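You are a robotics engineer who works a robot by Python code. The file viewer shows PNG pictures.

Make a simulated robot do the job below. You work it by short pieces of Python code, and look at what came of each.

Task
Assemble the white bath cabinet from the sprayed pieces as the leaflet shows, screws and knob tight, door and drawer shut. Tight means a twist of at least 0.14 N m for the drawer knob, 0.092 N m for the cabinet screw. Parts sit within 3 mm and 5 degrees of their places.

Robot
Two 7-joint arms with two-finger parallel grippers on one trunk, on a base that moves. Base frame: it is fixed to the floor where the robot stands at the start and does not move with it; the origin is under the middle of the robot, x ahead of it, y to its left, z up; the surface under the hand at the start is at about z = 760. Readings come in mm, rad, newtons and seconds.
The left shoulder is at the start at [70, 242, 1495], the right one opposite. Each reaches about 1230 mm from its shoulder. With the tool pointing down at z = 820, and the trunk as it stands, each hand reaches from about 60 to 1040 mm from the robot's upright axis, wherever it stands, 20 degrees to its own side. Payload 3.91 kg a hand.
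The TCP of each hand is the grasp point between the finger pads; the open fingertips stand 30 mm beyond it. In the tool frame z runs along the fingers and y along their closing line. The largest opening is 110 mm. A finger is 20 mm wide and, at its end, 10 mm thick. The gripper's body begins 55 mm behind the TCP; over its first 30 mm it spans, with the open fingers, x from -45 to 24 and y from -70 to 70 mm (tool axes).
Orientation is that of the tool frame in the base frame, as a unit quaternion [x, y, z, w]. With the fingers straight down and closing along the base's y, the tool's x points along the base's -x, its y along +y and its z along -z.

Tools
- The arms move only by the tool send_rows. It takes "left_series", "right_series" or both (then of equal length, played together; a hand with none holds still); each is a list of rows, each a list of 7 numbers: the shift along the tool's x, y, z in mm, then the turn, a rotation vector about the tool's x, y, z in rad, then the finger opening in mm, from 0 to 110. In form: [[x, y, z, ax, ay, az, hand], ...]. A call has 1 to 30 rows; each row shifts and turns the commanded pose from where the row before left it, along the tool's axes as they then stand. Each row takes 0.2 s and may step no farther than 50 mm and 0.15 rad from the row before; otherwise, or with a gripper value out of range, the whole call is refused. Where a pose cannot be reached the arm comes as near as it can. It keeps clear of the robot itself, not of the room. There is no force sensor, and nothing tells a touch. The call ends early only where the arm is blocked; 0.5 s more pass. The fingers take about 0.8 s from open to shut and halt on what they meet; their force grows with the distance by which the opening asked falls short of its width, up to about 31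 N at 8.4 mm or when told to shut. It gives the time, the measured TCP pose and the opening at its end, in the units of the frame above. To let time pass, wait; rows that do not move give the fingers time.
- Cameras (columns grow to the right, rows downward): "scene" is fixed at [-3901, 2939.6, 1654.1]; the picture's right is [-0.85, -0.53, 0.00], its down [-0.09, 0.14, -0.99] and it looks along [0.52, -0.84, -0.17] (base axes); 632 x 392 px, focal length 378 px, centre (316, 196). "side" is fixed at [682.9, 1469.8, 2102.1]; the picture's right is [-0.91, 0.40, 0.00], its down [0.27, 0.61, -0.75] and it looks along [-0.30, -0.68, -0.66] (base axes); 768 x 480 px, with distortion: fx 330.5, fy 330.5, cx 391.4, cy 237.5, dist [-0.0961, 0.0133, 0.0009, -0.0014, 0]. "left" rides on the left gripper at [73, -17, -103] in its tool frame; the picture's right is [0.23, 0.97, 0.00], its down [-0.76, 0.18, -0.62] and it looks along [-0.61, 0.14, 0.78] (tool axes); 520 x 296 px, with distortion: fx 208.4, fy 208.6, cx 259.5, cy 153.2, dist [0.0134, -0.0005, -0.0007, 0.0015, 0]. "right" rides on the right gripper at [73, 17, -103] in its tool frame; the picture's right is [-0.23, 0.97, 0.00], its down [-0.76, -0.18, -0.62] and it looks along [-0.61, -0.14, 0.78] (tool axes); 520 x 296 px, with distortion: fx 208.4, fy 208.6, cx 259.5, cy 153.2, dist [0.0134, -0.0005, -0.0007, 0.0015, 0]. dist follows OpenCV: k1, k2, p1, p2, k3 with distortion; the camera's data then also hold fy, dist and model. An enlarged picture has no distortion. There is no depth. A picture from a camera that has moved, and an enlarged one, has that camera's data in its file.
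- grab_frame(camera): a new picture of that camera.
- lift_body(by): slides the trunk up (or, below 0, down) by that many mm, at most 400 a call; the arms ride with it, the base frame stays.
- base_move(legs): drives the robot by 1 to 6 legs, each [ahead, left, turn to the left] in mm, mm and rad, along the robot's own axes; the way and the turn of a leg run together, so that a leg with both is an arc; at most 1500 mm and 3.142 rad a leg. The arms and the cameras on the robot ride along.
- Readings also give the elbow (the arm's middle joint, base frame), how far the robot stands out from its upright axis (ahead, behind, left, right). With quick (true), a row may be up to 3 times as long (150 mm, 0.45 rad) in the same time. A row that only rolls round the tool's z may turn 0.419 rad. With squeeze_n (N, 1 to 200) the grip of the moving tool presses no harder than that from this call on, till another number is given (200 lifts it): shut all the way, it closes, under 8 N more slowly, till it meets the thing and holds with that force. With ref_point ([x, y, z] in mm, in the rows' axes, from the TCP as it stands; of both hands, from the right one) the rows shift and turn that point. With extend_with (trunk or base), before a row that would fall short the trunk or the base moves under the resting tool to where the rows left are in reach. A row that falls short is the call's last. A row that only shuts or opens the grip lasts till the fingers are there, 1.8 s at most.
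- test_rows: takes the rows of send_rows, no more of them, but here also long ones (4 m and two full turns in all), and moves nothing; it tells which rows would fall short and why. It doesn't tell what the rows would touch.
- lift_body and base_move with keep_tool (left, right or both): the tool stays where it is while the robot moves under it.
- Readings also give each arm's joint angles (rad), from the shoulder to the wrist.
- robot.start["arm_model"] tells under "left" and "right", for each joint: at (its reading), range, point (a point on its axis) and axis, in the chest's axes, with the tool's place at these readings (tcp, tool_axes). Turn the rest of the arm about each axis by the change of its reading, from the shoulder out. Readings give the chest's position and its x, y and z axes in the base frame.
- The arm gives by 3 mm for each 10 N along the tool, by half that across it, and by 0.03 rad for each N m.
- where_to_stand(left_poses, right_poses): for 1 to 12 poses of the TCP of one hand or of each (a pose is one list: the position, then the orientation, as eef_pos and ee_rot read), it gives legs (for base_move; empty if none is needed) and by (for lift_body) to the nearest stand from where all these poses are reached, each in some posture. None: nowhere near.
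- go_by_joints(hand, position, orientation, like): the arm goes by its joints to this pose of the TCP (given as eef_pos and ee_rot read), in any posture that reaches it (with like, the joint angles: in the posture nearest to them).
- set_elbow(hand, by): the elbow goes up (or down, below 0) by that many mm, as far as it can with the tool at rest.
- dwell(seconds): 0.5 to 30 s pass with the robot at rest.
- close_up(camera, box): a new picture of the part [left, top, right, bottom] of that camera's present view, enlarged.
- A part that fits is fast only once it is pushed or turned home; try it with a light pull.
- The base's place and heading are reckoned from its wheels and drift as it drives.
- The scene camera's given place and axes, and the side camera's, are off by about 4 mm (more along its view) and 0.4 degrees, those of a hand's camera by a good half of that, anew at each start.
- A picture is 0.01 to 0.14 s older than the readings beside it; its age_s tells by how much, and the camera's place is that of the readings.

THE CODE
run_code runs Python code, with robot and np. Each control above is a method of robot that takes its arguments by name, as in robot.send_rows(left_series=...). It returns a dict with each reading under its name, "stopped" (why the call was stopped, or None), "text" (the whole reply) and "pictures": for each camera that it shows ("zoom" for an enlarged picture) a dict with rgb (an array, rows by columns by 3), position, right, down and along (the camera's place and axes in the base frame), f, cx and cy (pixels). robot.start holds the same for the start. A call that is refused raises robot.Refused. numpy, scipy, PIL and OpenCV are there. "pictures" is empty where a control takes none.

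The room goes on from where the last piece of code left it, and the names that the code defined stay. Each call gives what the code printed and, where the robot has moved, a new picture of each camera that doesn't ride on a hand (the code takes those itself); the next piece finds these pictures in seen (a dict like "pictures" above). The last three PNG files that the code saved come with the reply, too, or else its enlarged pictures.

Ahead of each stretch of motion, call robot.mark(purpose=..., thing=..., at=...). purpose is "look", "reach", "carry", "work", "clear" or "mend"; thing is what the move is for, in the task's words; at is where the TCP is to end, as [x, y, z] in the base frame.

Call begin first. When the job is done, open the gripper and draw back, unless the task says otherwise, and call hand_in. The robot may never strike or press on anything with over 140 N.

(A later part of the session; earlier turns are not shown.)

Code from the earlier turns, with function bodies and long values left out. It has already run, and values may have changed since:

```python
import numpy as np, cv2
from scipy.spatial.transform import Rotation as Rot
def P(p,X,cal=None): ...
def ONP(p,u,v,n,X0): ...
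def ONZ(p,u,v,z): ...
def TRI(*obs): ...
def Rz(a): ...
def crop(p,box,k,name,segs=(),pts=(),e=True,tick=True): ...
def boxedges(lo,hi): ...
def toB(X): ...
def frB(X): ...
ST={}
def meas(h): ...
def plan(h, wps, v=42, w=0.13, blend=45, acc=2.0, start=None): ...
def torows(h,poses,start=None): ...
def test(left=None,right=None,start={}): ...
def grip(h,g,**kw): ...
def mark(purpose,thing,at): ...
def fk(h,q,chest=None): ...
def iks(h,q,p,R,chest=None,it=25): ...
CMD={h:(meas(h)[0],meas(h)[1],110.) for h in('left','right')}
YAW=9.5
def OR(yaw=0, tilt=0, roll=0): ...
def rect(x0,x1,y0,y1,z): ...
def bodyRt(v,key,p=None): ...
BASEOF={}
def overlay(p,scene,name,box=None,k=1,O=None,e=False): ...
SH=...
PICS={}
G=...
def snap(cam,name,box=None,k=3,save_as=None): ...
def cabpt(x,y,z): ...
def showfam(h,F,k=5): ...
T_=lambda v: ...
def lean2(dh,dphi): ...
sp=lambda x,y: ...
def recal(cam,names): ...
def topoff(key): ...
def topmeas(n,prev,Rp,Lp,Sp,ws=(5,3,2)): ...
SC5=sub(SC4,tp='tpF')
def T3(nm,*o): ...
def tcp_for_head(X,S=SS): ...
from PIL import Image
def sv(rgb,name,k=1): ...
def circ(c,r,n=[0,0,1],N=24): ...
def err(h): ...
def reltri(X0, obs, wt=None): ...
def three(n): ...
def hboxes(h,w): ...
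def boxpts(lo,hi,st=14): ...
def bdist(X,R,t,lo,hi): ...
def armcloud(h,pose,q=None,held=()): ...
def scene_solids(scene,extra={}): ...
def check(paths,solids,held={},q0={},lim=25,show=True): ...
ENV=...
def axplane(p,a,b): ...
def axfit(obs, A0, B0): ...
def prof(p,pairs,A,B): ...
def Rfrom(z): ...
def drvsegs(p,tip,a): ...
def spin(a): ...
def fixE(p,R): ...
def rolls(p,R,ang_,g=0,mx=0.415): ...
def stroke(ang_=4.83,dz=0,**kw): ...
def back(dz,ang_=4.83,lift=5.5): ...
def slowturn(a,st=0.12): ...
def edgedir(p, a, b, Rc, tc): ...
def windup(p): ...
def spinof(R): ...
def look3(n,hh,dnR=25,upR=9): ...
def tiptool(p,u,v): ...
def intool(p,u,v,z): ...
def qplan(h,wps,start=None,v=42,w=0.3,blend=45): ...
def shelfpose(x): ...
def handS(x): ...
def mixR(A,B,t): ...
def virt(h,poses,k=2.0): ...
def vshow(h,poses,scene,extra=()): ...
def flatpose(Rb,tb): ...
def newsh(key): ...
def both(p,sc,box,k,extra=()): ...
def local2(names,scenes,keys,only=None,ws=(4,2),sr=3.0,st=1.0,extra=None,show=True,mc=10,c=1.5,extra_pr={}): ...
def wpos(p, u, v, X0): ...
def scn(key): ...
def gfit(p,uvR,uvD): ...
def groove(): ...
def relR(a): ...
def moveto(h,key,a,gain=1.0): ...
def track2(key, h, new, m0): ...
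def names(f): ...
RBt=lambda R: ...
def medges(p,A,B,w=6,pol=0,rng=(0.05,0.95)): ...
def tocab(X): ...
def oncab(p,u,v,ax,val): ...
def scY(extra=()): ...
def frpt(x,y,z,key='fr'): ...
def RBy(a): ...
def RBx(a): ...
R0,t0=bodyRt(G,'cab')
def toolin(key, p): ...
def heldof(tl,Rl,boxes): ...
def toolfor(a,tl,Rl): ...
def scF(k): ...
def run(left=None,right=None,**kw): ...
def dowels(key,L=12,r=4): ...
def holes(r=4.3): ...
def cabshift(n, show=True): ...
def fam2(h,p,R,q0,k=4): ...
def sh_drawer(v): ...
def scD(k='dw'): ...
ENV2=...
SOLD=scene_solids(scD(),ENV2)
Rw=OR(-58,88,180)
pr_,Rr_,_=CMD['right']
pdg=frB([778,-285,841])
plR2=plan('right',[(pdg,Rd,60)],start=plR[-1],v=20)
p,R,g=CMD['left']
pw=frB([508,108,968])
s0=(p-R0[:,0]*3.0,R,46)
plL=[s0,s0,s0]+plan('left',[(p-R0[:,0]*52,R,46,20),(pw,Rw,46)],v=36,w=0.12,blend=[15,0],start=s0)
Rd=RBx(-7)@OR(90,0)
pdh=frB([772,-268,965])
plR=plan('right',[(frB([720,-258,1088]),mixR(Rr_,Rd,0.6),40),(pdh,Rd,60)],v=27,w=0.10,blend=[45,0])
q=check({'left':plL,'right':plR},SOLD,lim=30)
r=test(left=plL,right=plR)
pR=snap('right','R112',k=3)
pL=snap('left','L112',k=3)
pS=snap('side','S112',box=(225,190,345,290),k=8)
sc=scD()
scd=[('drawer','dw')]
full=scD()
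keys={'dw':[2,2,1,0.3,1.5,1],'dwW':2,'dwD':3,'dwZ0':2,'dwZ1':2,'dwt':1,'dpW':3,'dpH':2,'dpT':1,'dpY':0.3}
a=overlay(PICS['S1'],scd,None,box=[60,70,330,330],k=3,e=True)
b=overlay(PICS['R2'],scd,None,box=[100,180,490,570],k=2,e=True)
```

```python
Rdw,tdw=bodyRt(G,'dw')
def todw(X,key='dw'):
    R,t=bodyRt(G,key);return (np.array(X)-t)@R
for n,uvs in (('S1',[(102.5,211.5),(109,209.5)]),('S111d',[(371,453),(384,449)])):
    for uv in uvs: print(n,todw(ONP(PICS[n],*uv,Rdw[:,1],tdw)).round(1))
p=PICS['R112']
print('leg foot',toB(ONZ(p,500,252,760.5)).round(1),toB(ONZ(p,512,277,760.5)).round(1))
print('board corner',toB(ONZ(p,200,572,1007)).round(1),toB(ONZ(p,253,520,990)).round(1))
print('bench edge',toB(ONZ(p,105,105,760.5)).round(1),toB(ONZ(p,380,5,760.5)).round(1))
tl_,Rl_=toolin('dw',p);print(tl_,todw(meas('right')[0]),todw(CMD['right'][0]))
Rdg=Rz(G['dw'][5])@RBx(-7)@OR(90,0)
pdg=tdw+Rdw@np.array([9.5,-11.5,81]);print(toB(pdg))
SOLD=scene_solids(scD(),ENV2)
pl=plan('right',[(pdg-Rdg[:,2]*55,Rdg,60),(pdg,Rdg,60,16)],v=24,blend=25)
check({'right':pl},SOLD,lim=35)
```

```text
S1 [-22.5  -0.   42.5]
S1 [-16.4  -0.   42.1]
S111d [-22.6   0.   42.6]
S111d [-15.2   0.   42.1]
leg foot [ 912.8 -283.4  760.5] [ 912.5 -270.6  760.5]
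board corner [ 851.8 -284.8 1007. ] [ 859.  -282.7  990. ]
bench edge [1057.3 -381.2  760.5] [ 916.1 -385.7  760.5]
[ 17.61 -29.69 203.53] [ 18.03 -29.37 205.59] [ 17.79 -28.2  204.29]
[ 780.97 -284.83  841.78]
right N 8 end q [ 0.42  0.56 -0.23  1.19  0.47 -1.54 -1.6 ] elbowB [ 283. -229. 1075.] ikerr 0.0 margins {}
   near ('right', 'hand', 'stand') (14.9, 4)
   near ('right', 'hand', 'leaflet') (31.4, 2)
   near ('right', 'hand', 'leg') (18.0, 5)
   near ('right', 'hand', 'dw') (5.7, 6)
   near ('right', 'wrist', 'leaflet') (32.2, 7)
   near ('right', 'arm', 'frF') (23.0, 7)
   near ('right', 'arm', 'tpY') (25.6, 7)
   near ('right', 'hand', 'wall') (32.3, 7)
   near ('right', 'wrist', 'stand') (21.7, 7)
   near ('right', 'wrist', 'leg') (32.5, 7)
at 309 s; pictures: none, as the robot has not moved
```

```python
mark('reach','drawer',pdg)
run(right=pl)
pR=snap('right','R113',k=3)
u=local2(['R113'],[full],{'dw':[.01,.01,.01,.001,.001,.001]},ws=(6,3),only=['dw'],show=False)
tl_,Rl_=toolin('dw',pR);print(tl_,Rl_.round(3))
overlay(pR,full,'a.png',e=True)
```

```text
t 311.4 rows 8
right pos [ 819.6 -151.3  841.9] B [ 783.39 -284.5   841.9 ] err [2.33 0.73 0.12] rot err mrad [ 1.6 -1.9  3.4] w 60.0 q [0.405, 0.564, -0.223, 1.194, 0.475, -1.525, -1.6] elbow [309.4, -177.4, 1084.5]
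[  7.06 -12.62  81.  ] [[-0.01  1.    0.  ]
 [ 0.99  0.01  0.12]
 [ 0.12  0.   -0.99]]
at 311 s; pictures: scene, side, a.png
```

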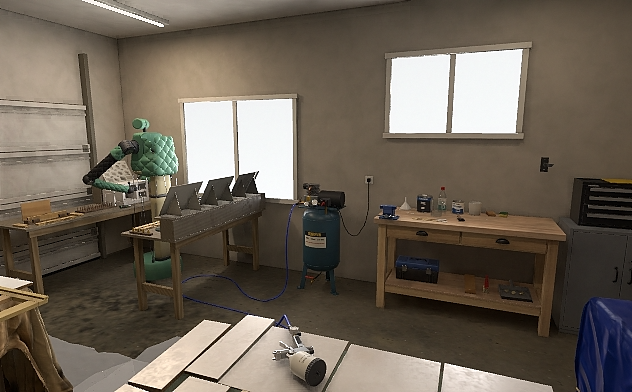

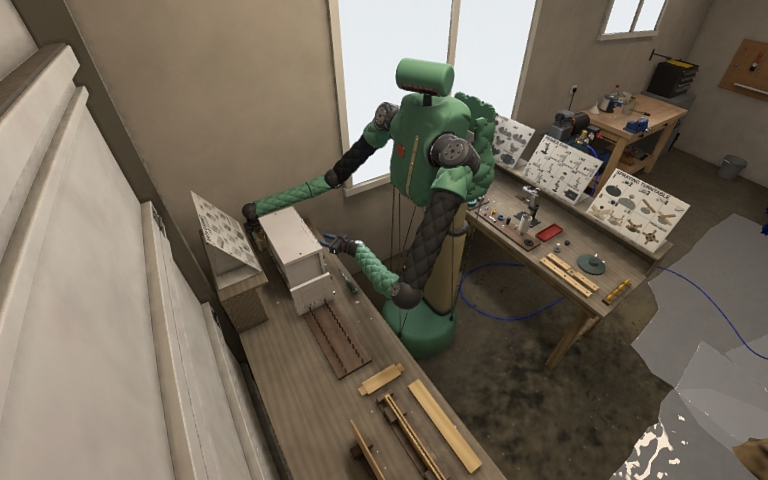

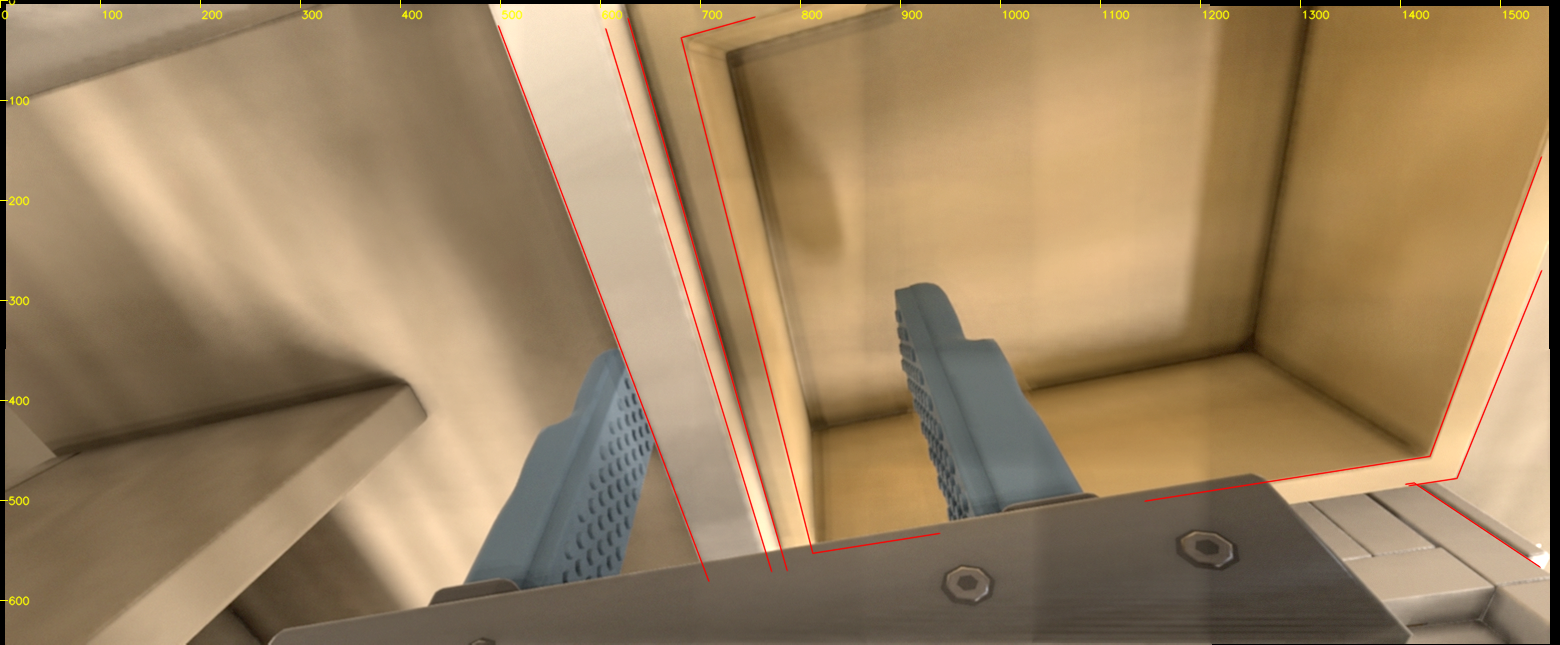

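```python
mark('reach','drawer',CMD['right'][0])
grip('right',0,squeeze_n=200)
pR=snap('right','R114',k=3);pS=snap('side','S114',box=(225,190,345,290),k=8)
G['dw4']=np.array(G['dw'])+[-10.5,0,0,0,0,0];BASEOF['dw4']=BASEOF['dw']
full=scD('dw4')
u=local2(['R114','S114'],[full]*2,{'dw4':[3,2,1,0.5,1,2]},ws=(8,4,2),only=['dw4','cab','frF','rsY','tpY'])
tlD,RlD=toolin('dw4',pR);print(tlD,RlD.round(3))
overlay(pR,full,'a.png',e=True)
```

```text
t 312.2 rows 1
right pos [ 818.2 -150.6  842.4] B [ 782.12 -283.58  842.4 ] err [0.93 1.43 0.62] rot err mrad [ 0.  -0.6  3.3] w 23.1 q [0.405, 0.564, -0.223, 1.194, 0.476, -1.529, -1.6] elbow [309.4, -177.4, 1084.5]
dw4 [780.94, -295.59, 760.84, 0.01, -0.51, 0.91] +- [0.31, 0.51, 0.46, 0.23, 0.19, 0.12]
dp_R114 [0.8, 2.33, -2.33, 0.81, -0.6, 1.89] +- [2.35, 2.3, 1.85, 0.42, 0.55, 0.58]
dp_S114 [-0.05, -0.11, -0.31, 0.18, -0.23, 0.06] +- [0.26, 0.33, 0.29, 0.43, 0.49, 0.5]
rms 0.8 max 2.08
[-5.13 -9.46 83.31] [[ 0.01  1.    0.01]
 [ 0.99 -0.01  0.12]
 [ 0.12  0.01 -0.99]]
at 312 s; pictures: scene, side, a.png
```

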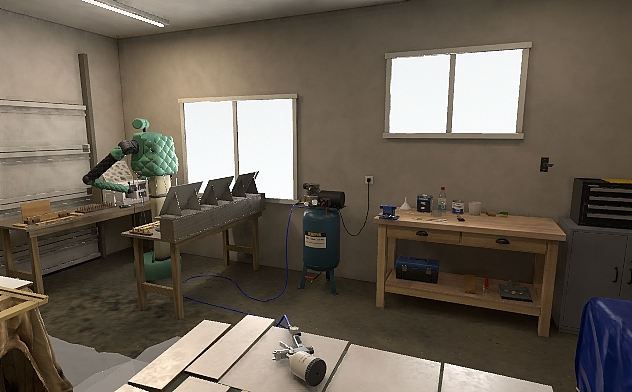

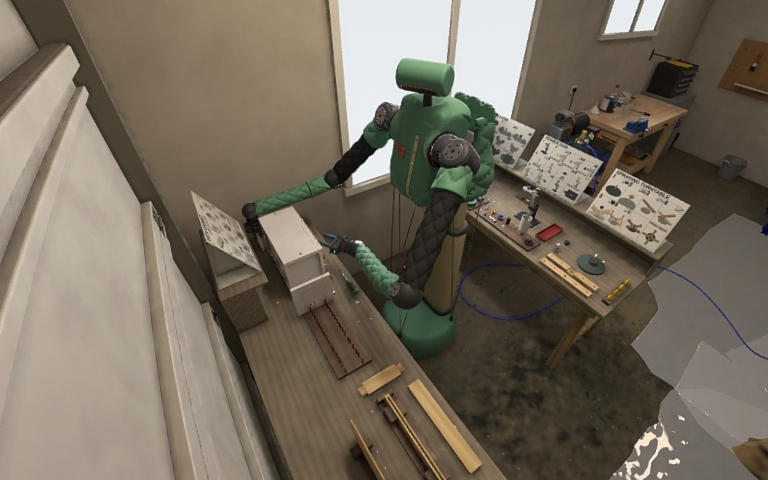

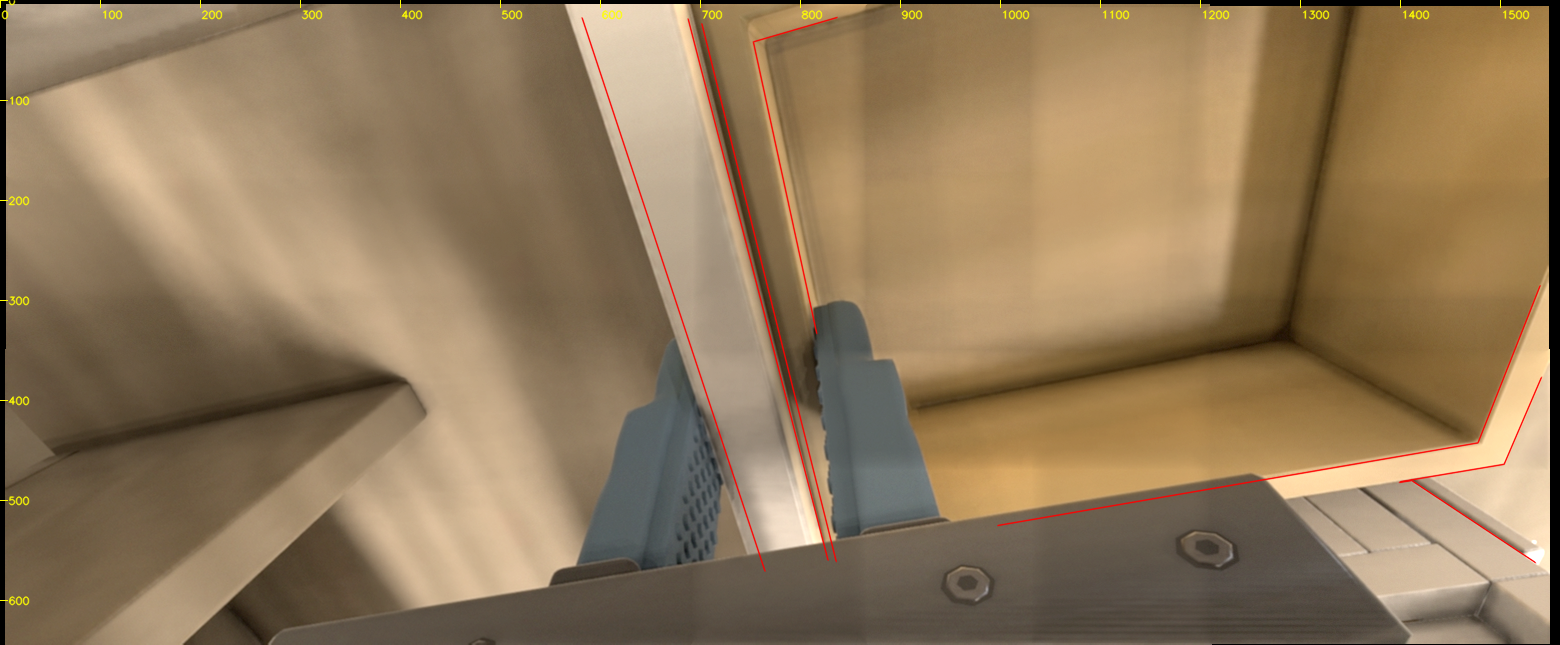

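```python
tlD=np.array([-3.5,-12.4,81.3]);RlD=Rdw.T@Rdg
HD=heldof(tlD,RlD,SH['drawer'](G)[0]+[([-23,-3,39],[-14,3,46])])
p,R,g=CMD['right']
pe,Re=toolfor([-16-155.4-16,-99.7,115,0,-0.8,0],tlD,RlD);print(toB(pe))
def turn(a): return Rz(-a)@R
wps=[(p+frB([-4,0,62]),R,0,20),(frB([640,-283,925]),R,0),(frB([490,-245,975]),turn(30),0),(frB([400,-175,1003]),turn(85),0),(frB([372,-115,1008]),turn(135),0),(pe,Re,0)]
plR=plan('right',wps,v=52,w=0.2,blend=[30,60,60,60,60,0])
SOLD=scene_solids(scF('frF'),ENV2)
q=check({'right':plR},SOLD,held={'right':HD},lim=35)
qq=np.array(ST['right_joint angles'])
for a in plR[::2]: qq,e=iks('right',qq,a[0],a[1]);print(toB(a[0]).round(),qq.round(2),toB(fk('right',qq)[2][3]).round())
r=robot.test_rows(right_series=torows('right',plR));print(len(plR),r['text'])
```

```text
[ 401.66  -89.95 1008.14]
right N 23 end q [-0.32  0.39  0.21  2.35  0.61 -2.    1.76] elbowB [ -60. -160. 1000.] ikerr 0.1 margins {6: 0.0}
   near ('right', 'arm', 'tpY') (29.7, 0)
   near ('right', 'arm', 'frF') (27.0, 0)
   near ('right', 'hand', 'wall') (32.3, 0)
   near ('right', 'held', 'wall') (33.2, 1)
   near ('right', 'held', 'bench') (11.6, 0)
   near ('right', 'hand', 'stand') (18.9, 1)
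   near ('right', 'wrist', 'stand') (26.8, 0)
   near ('right', 'wrist', 'leaflet') (33.0, 0)
   near ('right', 'hand', 'leg') (18.8, 0)
   near ('right', 'hand', 'frF') (32.0, 6)
   near ('right', 'held', 'frF') (16.1, 22)
   near ('Lhand', 'Rheld') (34.9, 18)
   near ('right', 'held', 'sfF') (32.7, 21)
   near ('right', 'held', 'dvY') (33.1, 22)
   near ('right', 'held', 'rsY') (33.4, 22)
[ 780. -285.  854.] [ 0.41  0.57 -0.22  1.22  0.48 -1.56 -1.59] [ 281. -234. 1075.]
[ 770. -285.  898.] [ 0.39  0.6  -0.2   1.32  0.5  -1.65 -1.57] [ 269. -249. 1080.]
[ 676. -283.  920.] [ 0.18  0.67 -0.11  1.59  0.56 -1.72 -1.49] [ 177. -283. 1070.]
[ 578. -267.  946.] [-0.03  0.67  0.04  1.84  0.57 -1.82 -1.25] [  90. -288. 1060.]
[ 492. -241.  974.] [-0.18  0.58  0.19  2.04  0.53 -1.96 -0.92] [  21. -252. 1035.]
[ 448. -212.  988.] [-0.26  0.61  0.19  2.15  0.62 -2.   -0.44] [ -13. -266. 1050.]
[ 413. -183.  999.] [-0.33  0.64  0.19  2.23  0.71 -2.    0.05] [ -40. -279. 1066.]
[ 391. -156. 1005.] [-0.36  0.62  0.19  2.29  0.74 -2.    0.48] [ -57. -269. 1062.]
[ 379. -129. 1007.] [-0.38  0.57  0.19  2.33  0.74 -2.    0.89] [ -69. -248. 1051.]
[ 380. -109. 1008.] [-0.37  0.51  0.2   2.35  0.71 -2.    1.26] [ -72. -218. 1033.]
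[ 394.  -96. 1008.] [-0.34  0.43  0.21  2.35  0.65 -2.    1.6 ] [ -65. -182. 1011.]
[ 402.  -90. 1008.] [-0.32  0.39  0.21  2.35  0.61 -2.    1.76] [ -60. -163. 1001.]
23 every row is in reach
at 312 s; pictures: scene, side
```

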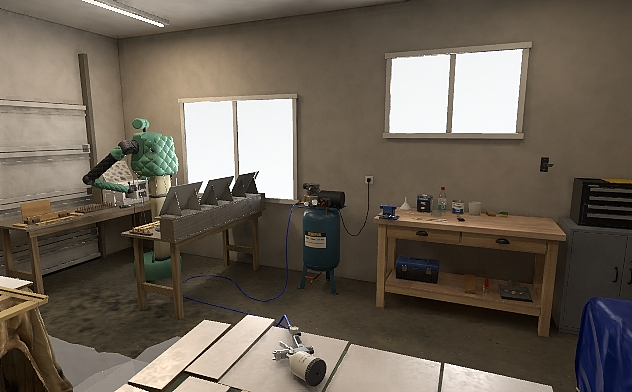

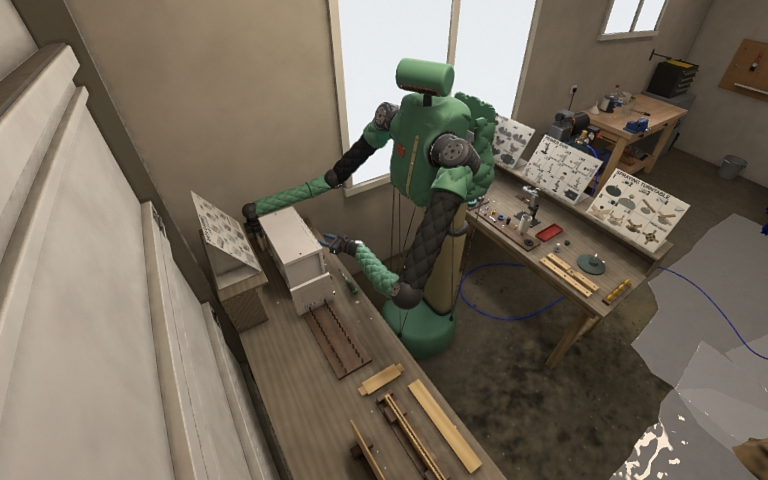

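```python
wps=[(p+frB([-4,0,58]),R,0,22),(frB([640,-280,912]),R,0),(frB([490,-235,915]),turn(30),0),(frB([398,-165,930]),turn(85),0),(frB([372,-110,965]),turn(135),0),(pe,Re,0)]
plR=plan('right',wps,v=48,w=0.145,blend=[30,60,60,60,60,0],acc=1.6)
q=check({'right':plR},SOLD,held={'right':HD},lim=35)
qq=np.array(ST['right_joint angles'])
for i,a in enumerate(plR):
    qq,e=iks('right',qq,a[0],a[1])
    if i%2==0: print(toB(a[0]).round(),qq.round(2),toB(fk('right',qq)[2][3]).round())
rows=np.array(torows('right',plR));print(len(rows),np.linalg.norm(rows[:,:3],axis=1).max(),np.linalg.norm(rows[:,3:6],axis=1).max())
if len(rows)<=30: r=robot.test_rows(right_series=rows.tolist());print(len(plR),r['text'])
```

```text
right N 28 end q [-0.33  0.4   0.21  2.35  0.62 -2.    1.77] elbowB [ -60. -166. 1003.] ikerr 0.1 margins {6: 0.01}
   near ('right', 'arm', 'tpY') (30.4, 0)
   near ('right', 'arm', 'frF') (27.5, 0)
   near ('right', 'hand', 'wall') (32.3, 0)
   near ('right', 'held', 'wall') (33.2, 0)
   near ('right', 'held', 'bench') (13.3, 0)
   near ('right', 'hand', 'stand') (18.0, 1)
   near ('right', 'wrist', 'stand') (27.8, 0)
   near ('right', 'wrist', 'leaflet') (33.1, 0)
   near ('right', 'hand', 'leg') (19.0, 0)
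   near ('right', 'held', 'knob') (30.2, 4)
   near ('right', 'hand', 'frF') (24.9, 7)
   near ('right', 'held', 'cab') (33.2, 6)
   near ('right', 'hand', 'tpY') (28.8, 6)
   near ('right', 'held', 'frF') (16.1, 27)
   near ('Lhand', 'Rheld') (27.4, 23)
   near ('right', 'held', 'sfF') (31.7, 25)
   near ('right', 'held', 'dvY') (33.1, 27)
   near ('right', 'held', 'rsY') (33.4, 27)
[ 780. -285.  855.] [ 0.41  0.57 -0.22  1.22  0.48 -1.57 -1.59] [ 281. -234. 1075.]
[ 756. -284.  901.] [ 0.36  0.61 -0.19  1.37  0.51 -1.66 -1.56] [ 256. -254. 1077.]
[ 662. -279.  910.] [ 0.15  0.67 -0.1   1.61  0.55 -1.71 -1.47] [ 164. -282. 1066.]
[ 571. -259.  913.] [-0.05  0.65  0.03  1.82  0.53 -1.77 -1.23] [  80. -276. 1051.]
[ 501. -236.  916.] [-0.18  0.57  0.13  1.96  0.48 -1.85 -0.98] [  18. -243. 1030.]
[ 462. -214.  920.] [-0.23  0.47  0.2   2.03  0.42 -1.93 -0.75] [ -12. -199. 1008.]
[ 435. -193.  924.] [-0.26  0.36  0.26  2.09  0.36 -2.   -0.54] [ -29. -148.  988.]
[ 409. -172.  929.] [-0.31  0.4   0.23  2.15  0.44 -1.99 -0.17] [ -55. -166. 1002.]
[ 393. -153.  938.] [-0.35  0.42  0.22  2.2   0.51 -1.99  0.19] [ -71. -177. 1011.]
[ 384. -135.  949.] [-0.37  0.43  0.2   2.24  0.56 -1.99  0.53] [ -79. -183. 1016.]
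[ 377. -118.  961.] [-0.38  0.43  0.2   2.28  0.59 -1.99  0.85] [ -85. -181. 1017.]
[ 380. -106.  975.] [-0.38  0.42  0.2   2.31  0.61 -1.99  1.15] [ -83. -178. 1015.]
[390. -98. 991.] [-0.36  0.42  0.2   2.33  0.63 -1.99  1.45] [ -73. -175. 1011.]
[ 400.  -91. 1006.] [-0.33  0.41  0.2   2.35  0.63 -1.99  1.74] [ -63. -173. 1006.]
28 47.52894423177348 0.1436308319881324
28 every row is in reach
at 312 s; pictures: scene, side
```

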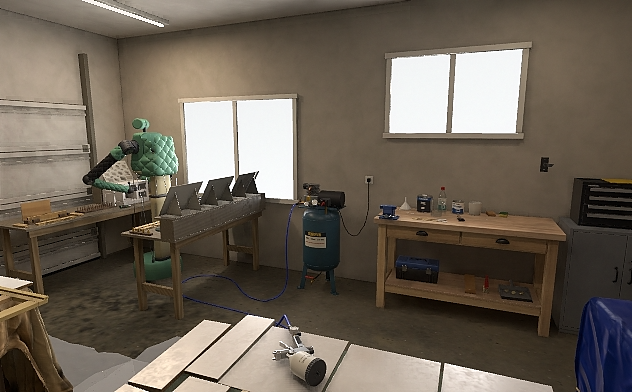

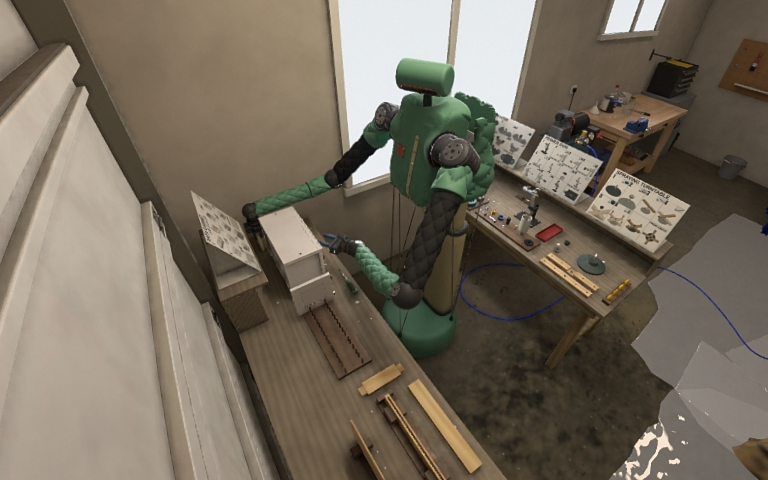

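```python
mark('carry','drawer',pe)
run(right=plR)
tm,Rm=meas('right');Rb=Rm@RlD.T;tb=tm-Rb@tlD
a=Rot.from_matrix(R0.T@Rb).as_euler('xyz',degrees=True);G['dw5']=np.r_[tocab(tb),a];BASEOF['dw5']='cab';print(G['dw5'])
sc=scD('dw5')
pL=snap('left','L115',k=3);pR=snap('right','R115',k=3);pS=snap('side','S115',box=(285,180,365,270),k=9)
overlay(pL,sc,'a.png',e=True);overlay(pR,sc,'b.png',e=True);overlay(pS,sc,'c.png',e=True)
```

```text
t 318.4 rows 28
right pos [ 412.4  -22.8 1007.2] B [ 402.98  -90.55 1007.2 ] err [ 1.4  -0.37 -0.94] rot err mrad [6.6 1.4 3.4] w 23.1 q [-0.326, 0.34, 0.248, 2.342, 0.583, -2.009, 1.691] elbow [-42.9, -140.0, 1001.4]
[-186.15  -99.75  114.14    0.39   -0.79    0.19]
at 318 s; pictures: scene, side, a.png, b.png, c.png
```

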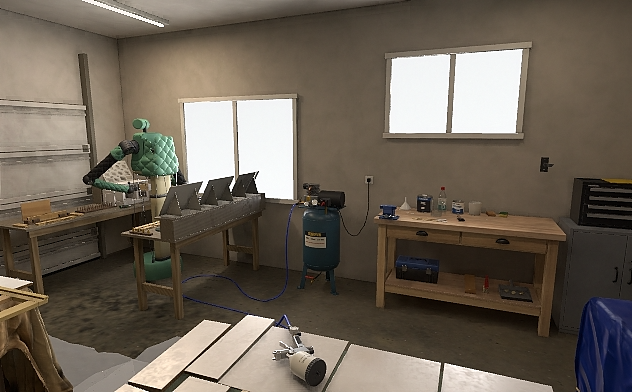

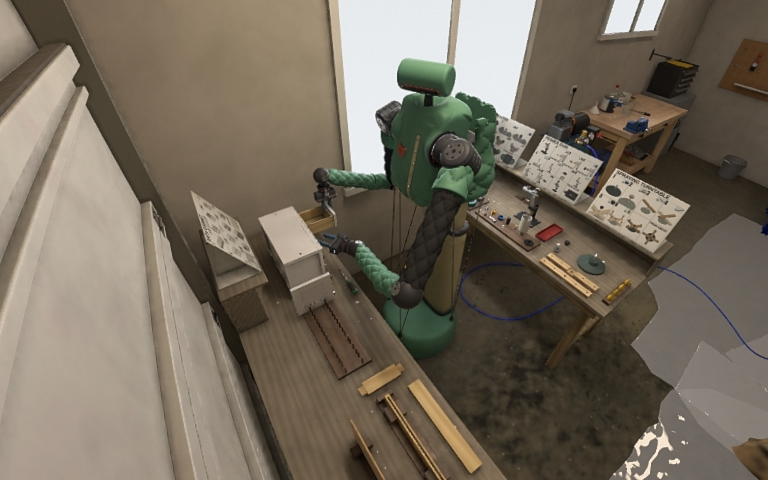

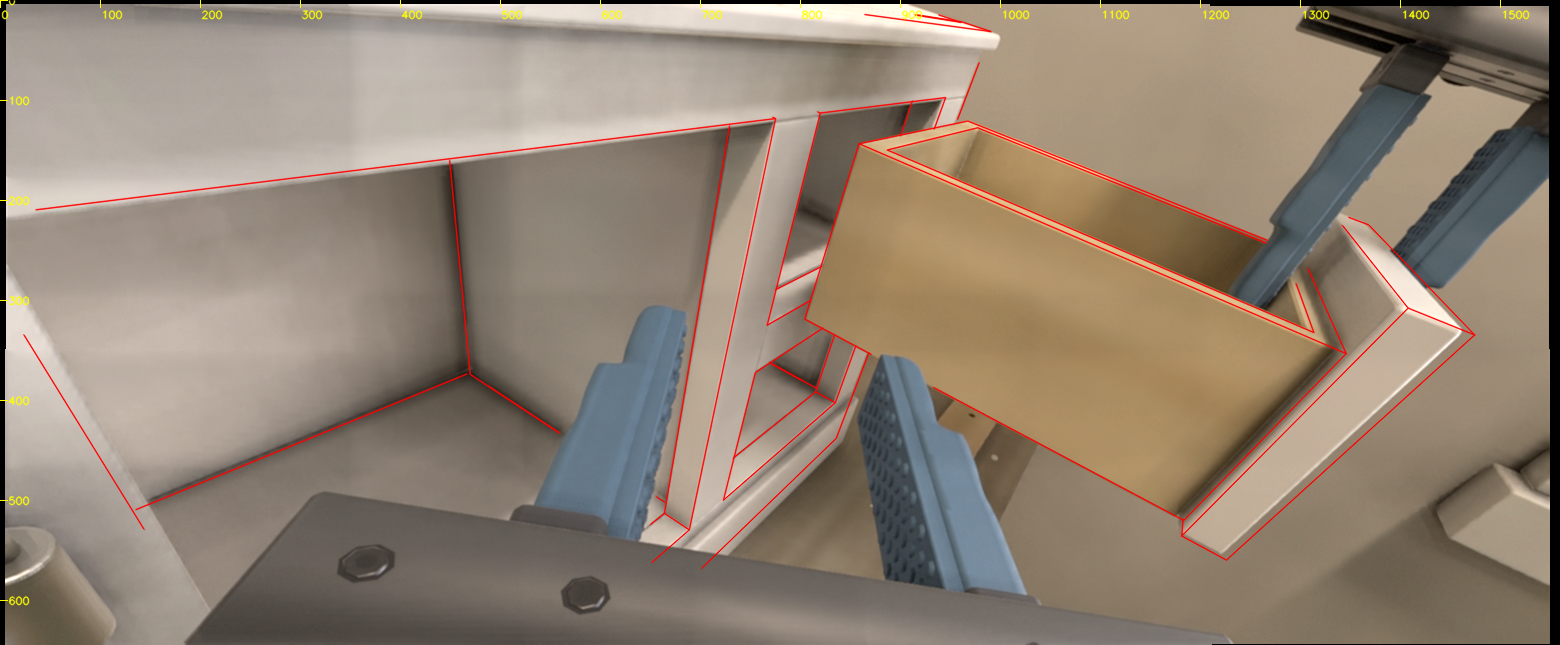

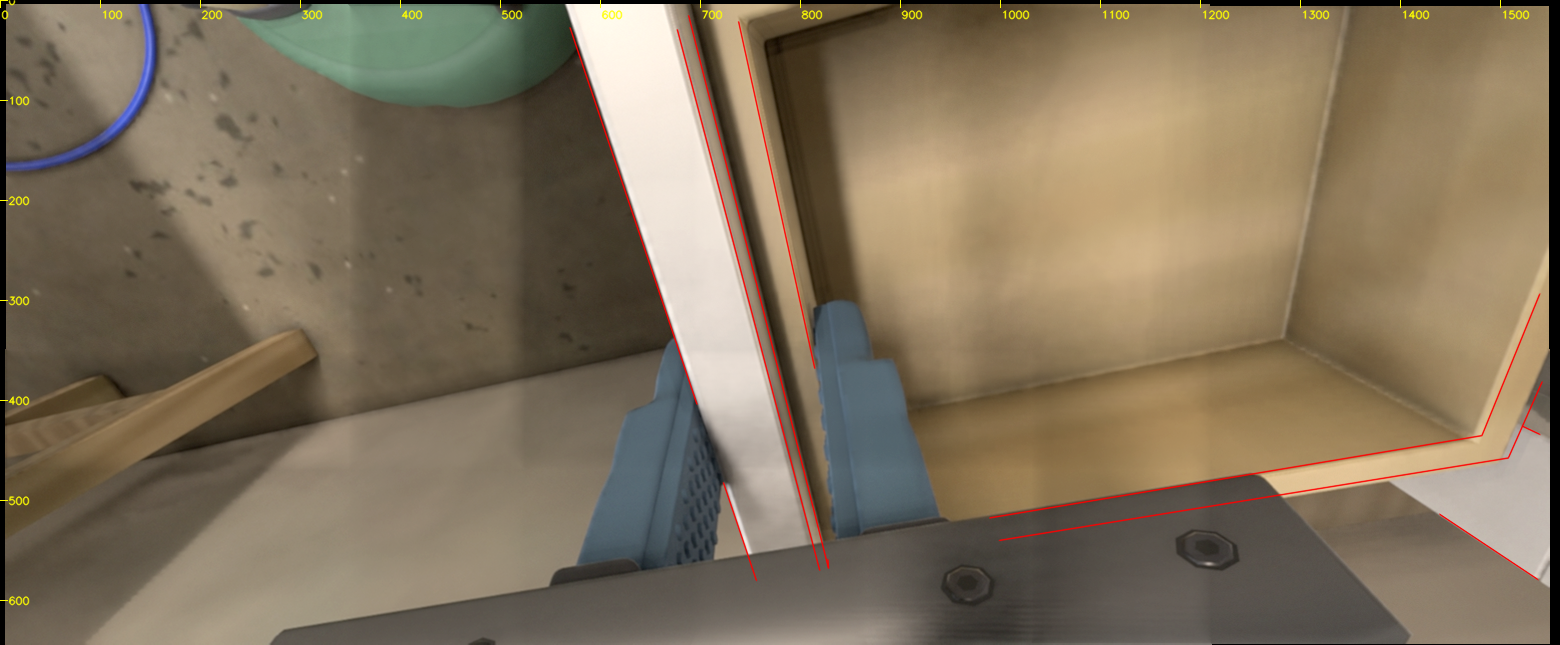

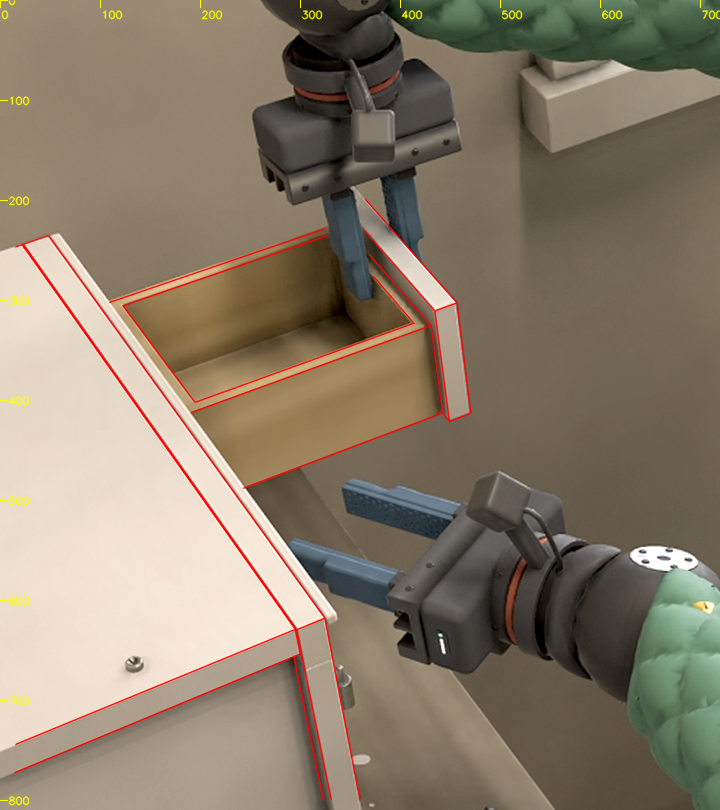

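```python
u=local2(['L115','R115','S115'],[sc]*3,{'dw5':[2,2,2,0.6,1,1]},ws=(7,4,2))
Rb,tb=bodyRt(G,'dw5')
for c in [(155.35,-63.2,0.5),(155.35,63.2,0.5),(155.35,-63.2,68.2),(155.35,63.2,68.2),(0,0,0.5)]: print(c,tocab(tb+Rb@np.array(c)).round(1))
print('opening',G['fa'],G['fb0'],G['fm1'],G['fc1'])
X,r=TRI((PICS['L115'],1437,512),(PICS['S115'],520,70));print('sill top corner',toB(X).round(),r)
X,r=TRI((PICS['L115'],1447,545),(PICS['S115'],525,108));print('sill',toB(X).round(),r)
print(toB(ONP(PICS['S115'],553,153,frB([0,1,0]),frB([0,-403,0]))).round(),toB(ONP(PICS['S115'],520,70,frB([0,1,0]),frB([0,-403,0]))).round())
overlay(PICS['L115'],sc,'a.png',box=[720,60,1520,600],k=1.8,e=True)
```

```text
dw5 [-186.24, -100.83, 114.57, 0.08, -0.67, 0.2] +- [0.12, 0.28, 0.18, 0.07, 0.07, 0.08]
dp_L115 [1.0, 2.06, -0.66, -0.79, 1.55, 1.3] +- [0.58, 0.74, 0.93, 0.29, 0.14, 0.14]
dp_R115 [-0.83, 2.81, 2.24, 0.23, -0.3, 0.81] +- [2.36, 2.18, 1.38, 0.33, 0.42, 0.35]
dp_S115 [-0.01, -0.03, -0.18, -0.01, -0.21, -0.02] +- [0.26, 0.33, 0.29, 0.44, 0.5, 0.51]
rms 1.05 max 2.23
(155.35, -63.2, 0.5) [ -30.7 -163.5  116.8]
(155.35, 63.2, 0.5) [-31.1 -37.1 117. ]
(155.35, -63.2, 68.2) [ -31.5 -163.6  184.5]
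(155.35, 63.2, 68.2) [-31.9 -37.2 184.7]
(0, 0, 0.5) [-186.2 -100.8  115.1]
opening 165.2857707631833 -34.143935275308344 107.5514075327197 189.6071436313205
sill top corner [  97. -543.  775.] [6.4, 6.4]
sill [ 120. -466.  786.] [15.77, 15.77]
[ 144. -403.  795.] [ 164. -403.  877.]
at 318 s; pictures: a.png
```

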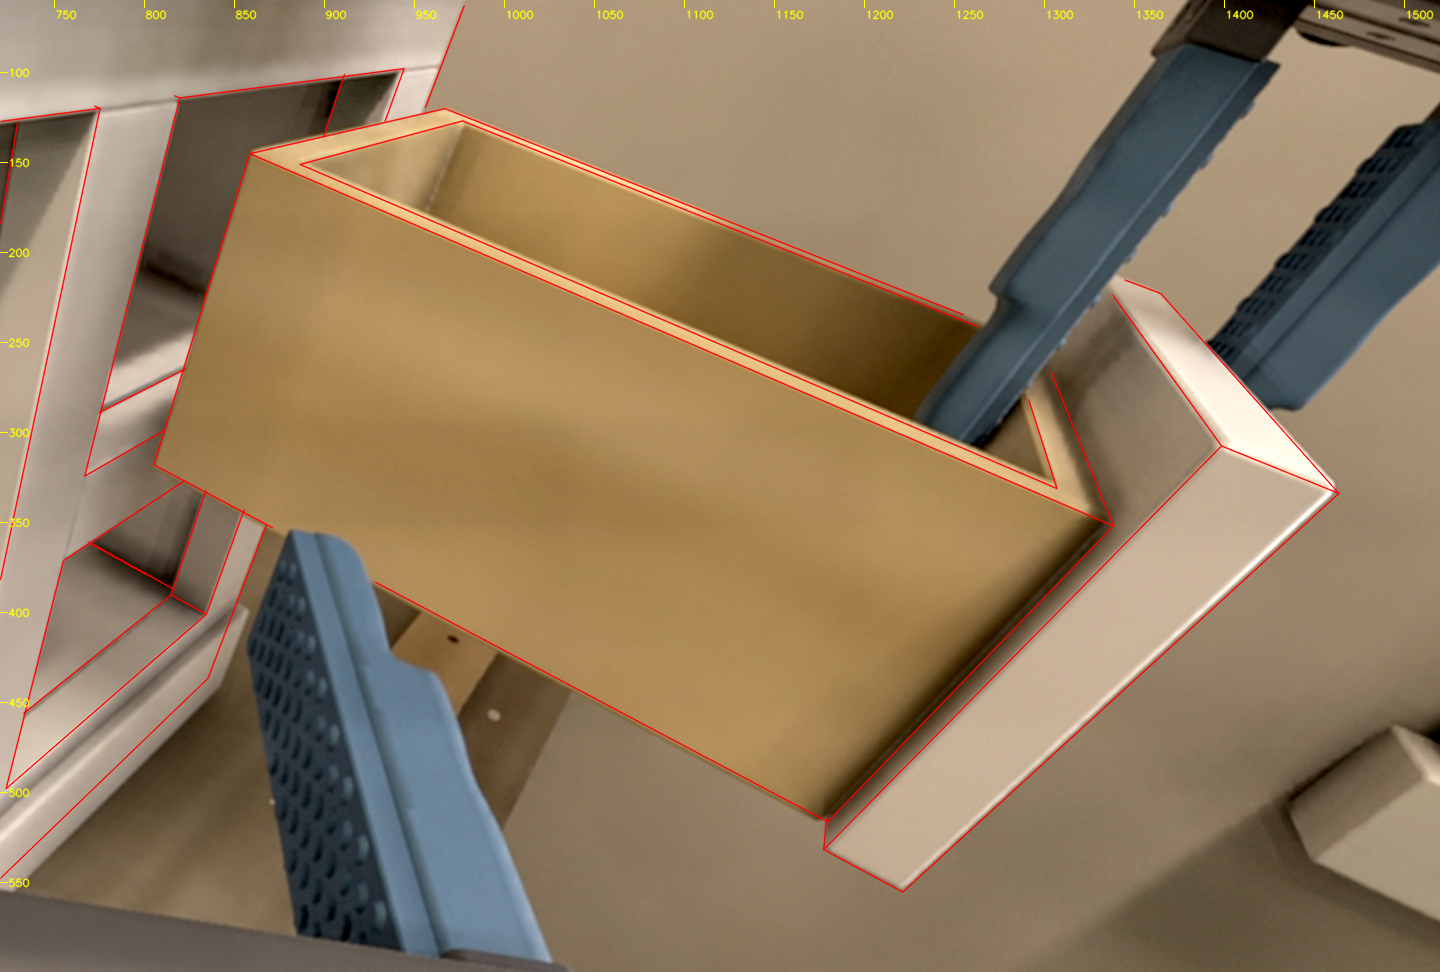

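```python
w1=moveto('right','dw5',[-176,-99.9,112.5,0,-0.3,0]);w2=moveto('right','dw5',[-66,-99.8,111,0,0,0]);w3=moveto('right','dw5',[-53.5,-99.8,107.3,0,0.1,0])
plR=plan('right',[(w1[0],w1[1],0,8),(w2[0],w2[1],0,18),(w3[0],w3[1],0,7)],v=18,blend=[3,6,0])
q=check({'right':plR},SOLD,held={'right':HD},lim=25)
r=robot.test_rows(right_series=torows('right',plR));print(len(plR),r['text']);assert 'every row is in reach' in r['text']
mark('carry','drawer',w3[0])
run(right=plR)
G['dw6']=np.array([-53.5,-99.8,107.3,0,0,0.]);BASEOF['dw6']='cab';sc=scD('dw6')
pL=snap('left','L116',k=3);pR=snap('right','R116',k=3);pS=snap('side','S116',box=(250,198,345,290),k=10)
cabshift('S116')
u=local2(['L116','R116','S116'],[sc]*3,{'dw6':[2,2,2,0.6,1,1]},ws=(6,4,2))
overlay(pL,sc,'a.png',e=True);overlay(pR,sc,'b.png',e=True)
```

```text
right N 11 end q [-0.04  0.45  0.05  2.11  0.63 -2.    1.82] elbowB [  79. -186.  997.] ikerr 0.0 margins {6: 0.0}
   near ('right', 'held', 'frF') (0.6, 10)
   near ('right', 'held', 'dvY') (7.4, 9)
   near ('right', 'held', 'rsY') (10.4, 3)
   near ('right', 'held', 'sfF') (1.4, 10)
   near ('right', 'held', 'tpY') (18.4, 3)
   near ('right', 'hand', 'frF') (20.1, 10)
   near ('right', 'hand', 'tpY') (20.8, 10)
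11 every row is in reach
STOPPED t: 320.8
left_eef_pos: [484.1, 191.1, 966.7]
left_ee_rot: [0.657, -0.294, 0.633, 0.285]
left_width: 45.8
left_joint angles: [0.857, 0.435, -1.901, 1.878, -1.162, -0.733, -1.141]
left_elbow: [311.3, 797.6, 1154.5]
right_eef_pos: [521.6, -1.5, 1003.5]
right_ee_rot: [0.644, 0.762, 0.04, -0.046]
right_width: 23.1
right_joint angles: [-0.099, 0.735, -0.099, 2.154, 0.852, -1.782, 2.053]
right_elbow: [106.2, -288.0, 1091.2]
right joints allow a turn about the tool's z of: [1.222, -5.411]
trunk travel left (down, up): [-940.0, 0.0]
robot x, y, heading: [-54.7, 295.7, 0.165]
stands out: [581.0, 270.0, 520.0, 702.0]
chest position: [-46.8, 292.9, 1493.3]
chest axes: [[0.9868, 0.1617, -0.0059], [-0.1617, 0.9868, 0.0022], [0.0062, -0.0012, 1.0]]
stopped in row 10 (right hand): the arm was blocked; the commanded pose is now the measured one
right pos [ 521.6   -1.5 1003.5] B [ 514.2   -87.57 1003.5 ] err [-20.98  -3.43   2.52] rot err mrad [ 2.   3.8 -3.5] w 23.1 q [-0.099, 0.735, -0.099, 2.154, 0.852, -1.782, 2.053] elbow [106.2, -288.0, 1091.2]
Traceback (most recent call last):
  File "code237", line 6, in <module>
    run(right=plR)
    ~~~^^^^^^^^^^^
  File "code217", line 3, in run
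    r=_run0(left,right,**kw)
RuntimeError: stopped
at 321 s; pictures: scene, side
```

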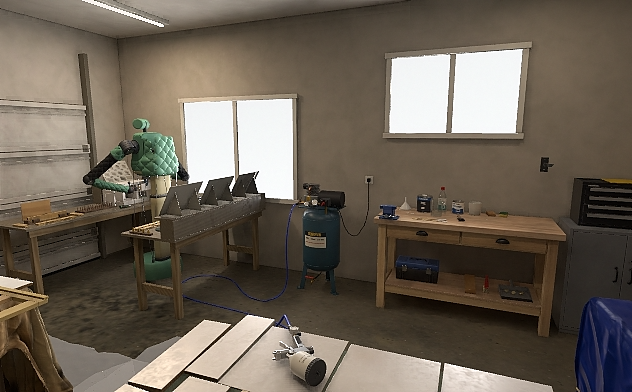

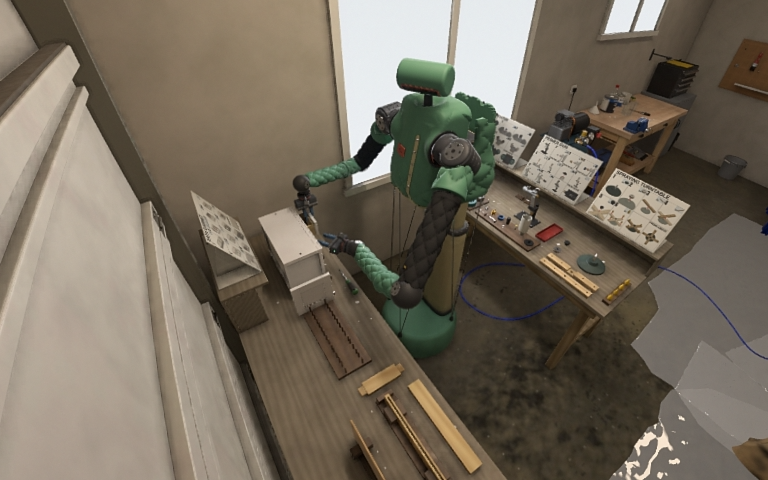

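```python
pm,Rm=meas('right');CMD['right']=(pm,Rm,0)
tm,Rm=meas('right');Rb=Rm@RlD.T;tb=tm-Rb@tlD
a=Rot.from_matrix(R0.T@Rb).as_euler('xyz',degrees=True);G['dw6']=np.r_[tocab(tb),a];BASEOF['dw6']='cab';print(G['dw6'])
sc=scD('dw6')
pL=snap('left','L116',k=3);pS=snap('side','S116',box=(250,198,345,290),k=10)
cabshift('S116')
pE=snap('side','S116e',box=(290,90,420,215),k=7)
pts=fk('right',ST['right_joint angles'])[2];print(toB(pts).round())
crop(pE,[0,0,910,875],1,'b.png',pts=[P(pE,x) for x in pts])
overlay(pL,sc,'a.png',e=True);overlay(pS,sc,'c.png',e=True)
```

```text
[-76.14 -98.2  110.28   0.07   0.17  -0.4 ]
S116 base back R,L; top back R,L; top left y: [169.26 169.05 170.12 169.77 200.  ]
[[  61.  135. 1485.]
 [  61.   48. 1484.]
 [  49.  -60. 1364.]
 [  57. -309. 1077.]
 [ 213. -260. 1094.]
 [ 505. -116. 1187.]
 [ 506. -109. 1132.]]
at 321 s; pictures: b.png, a.png, c.png
```

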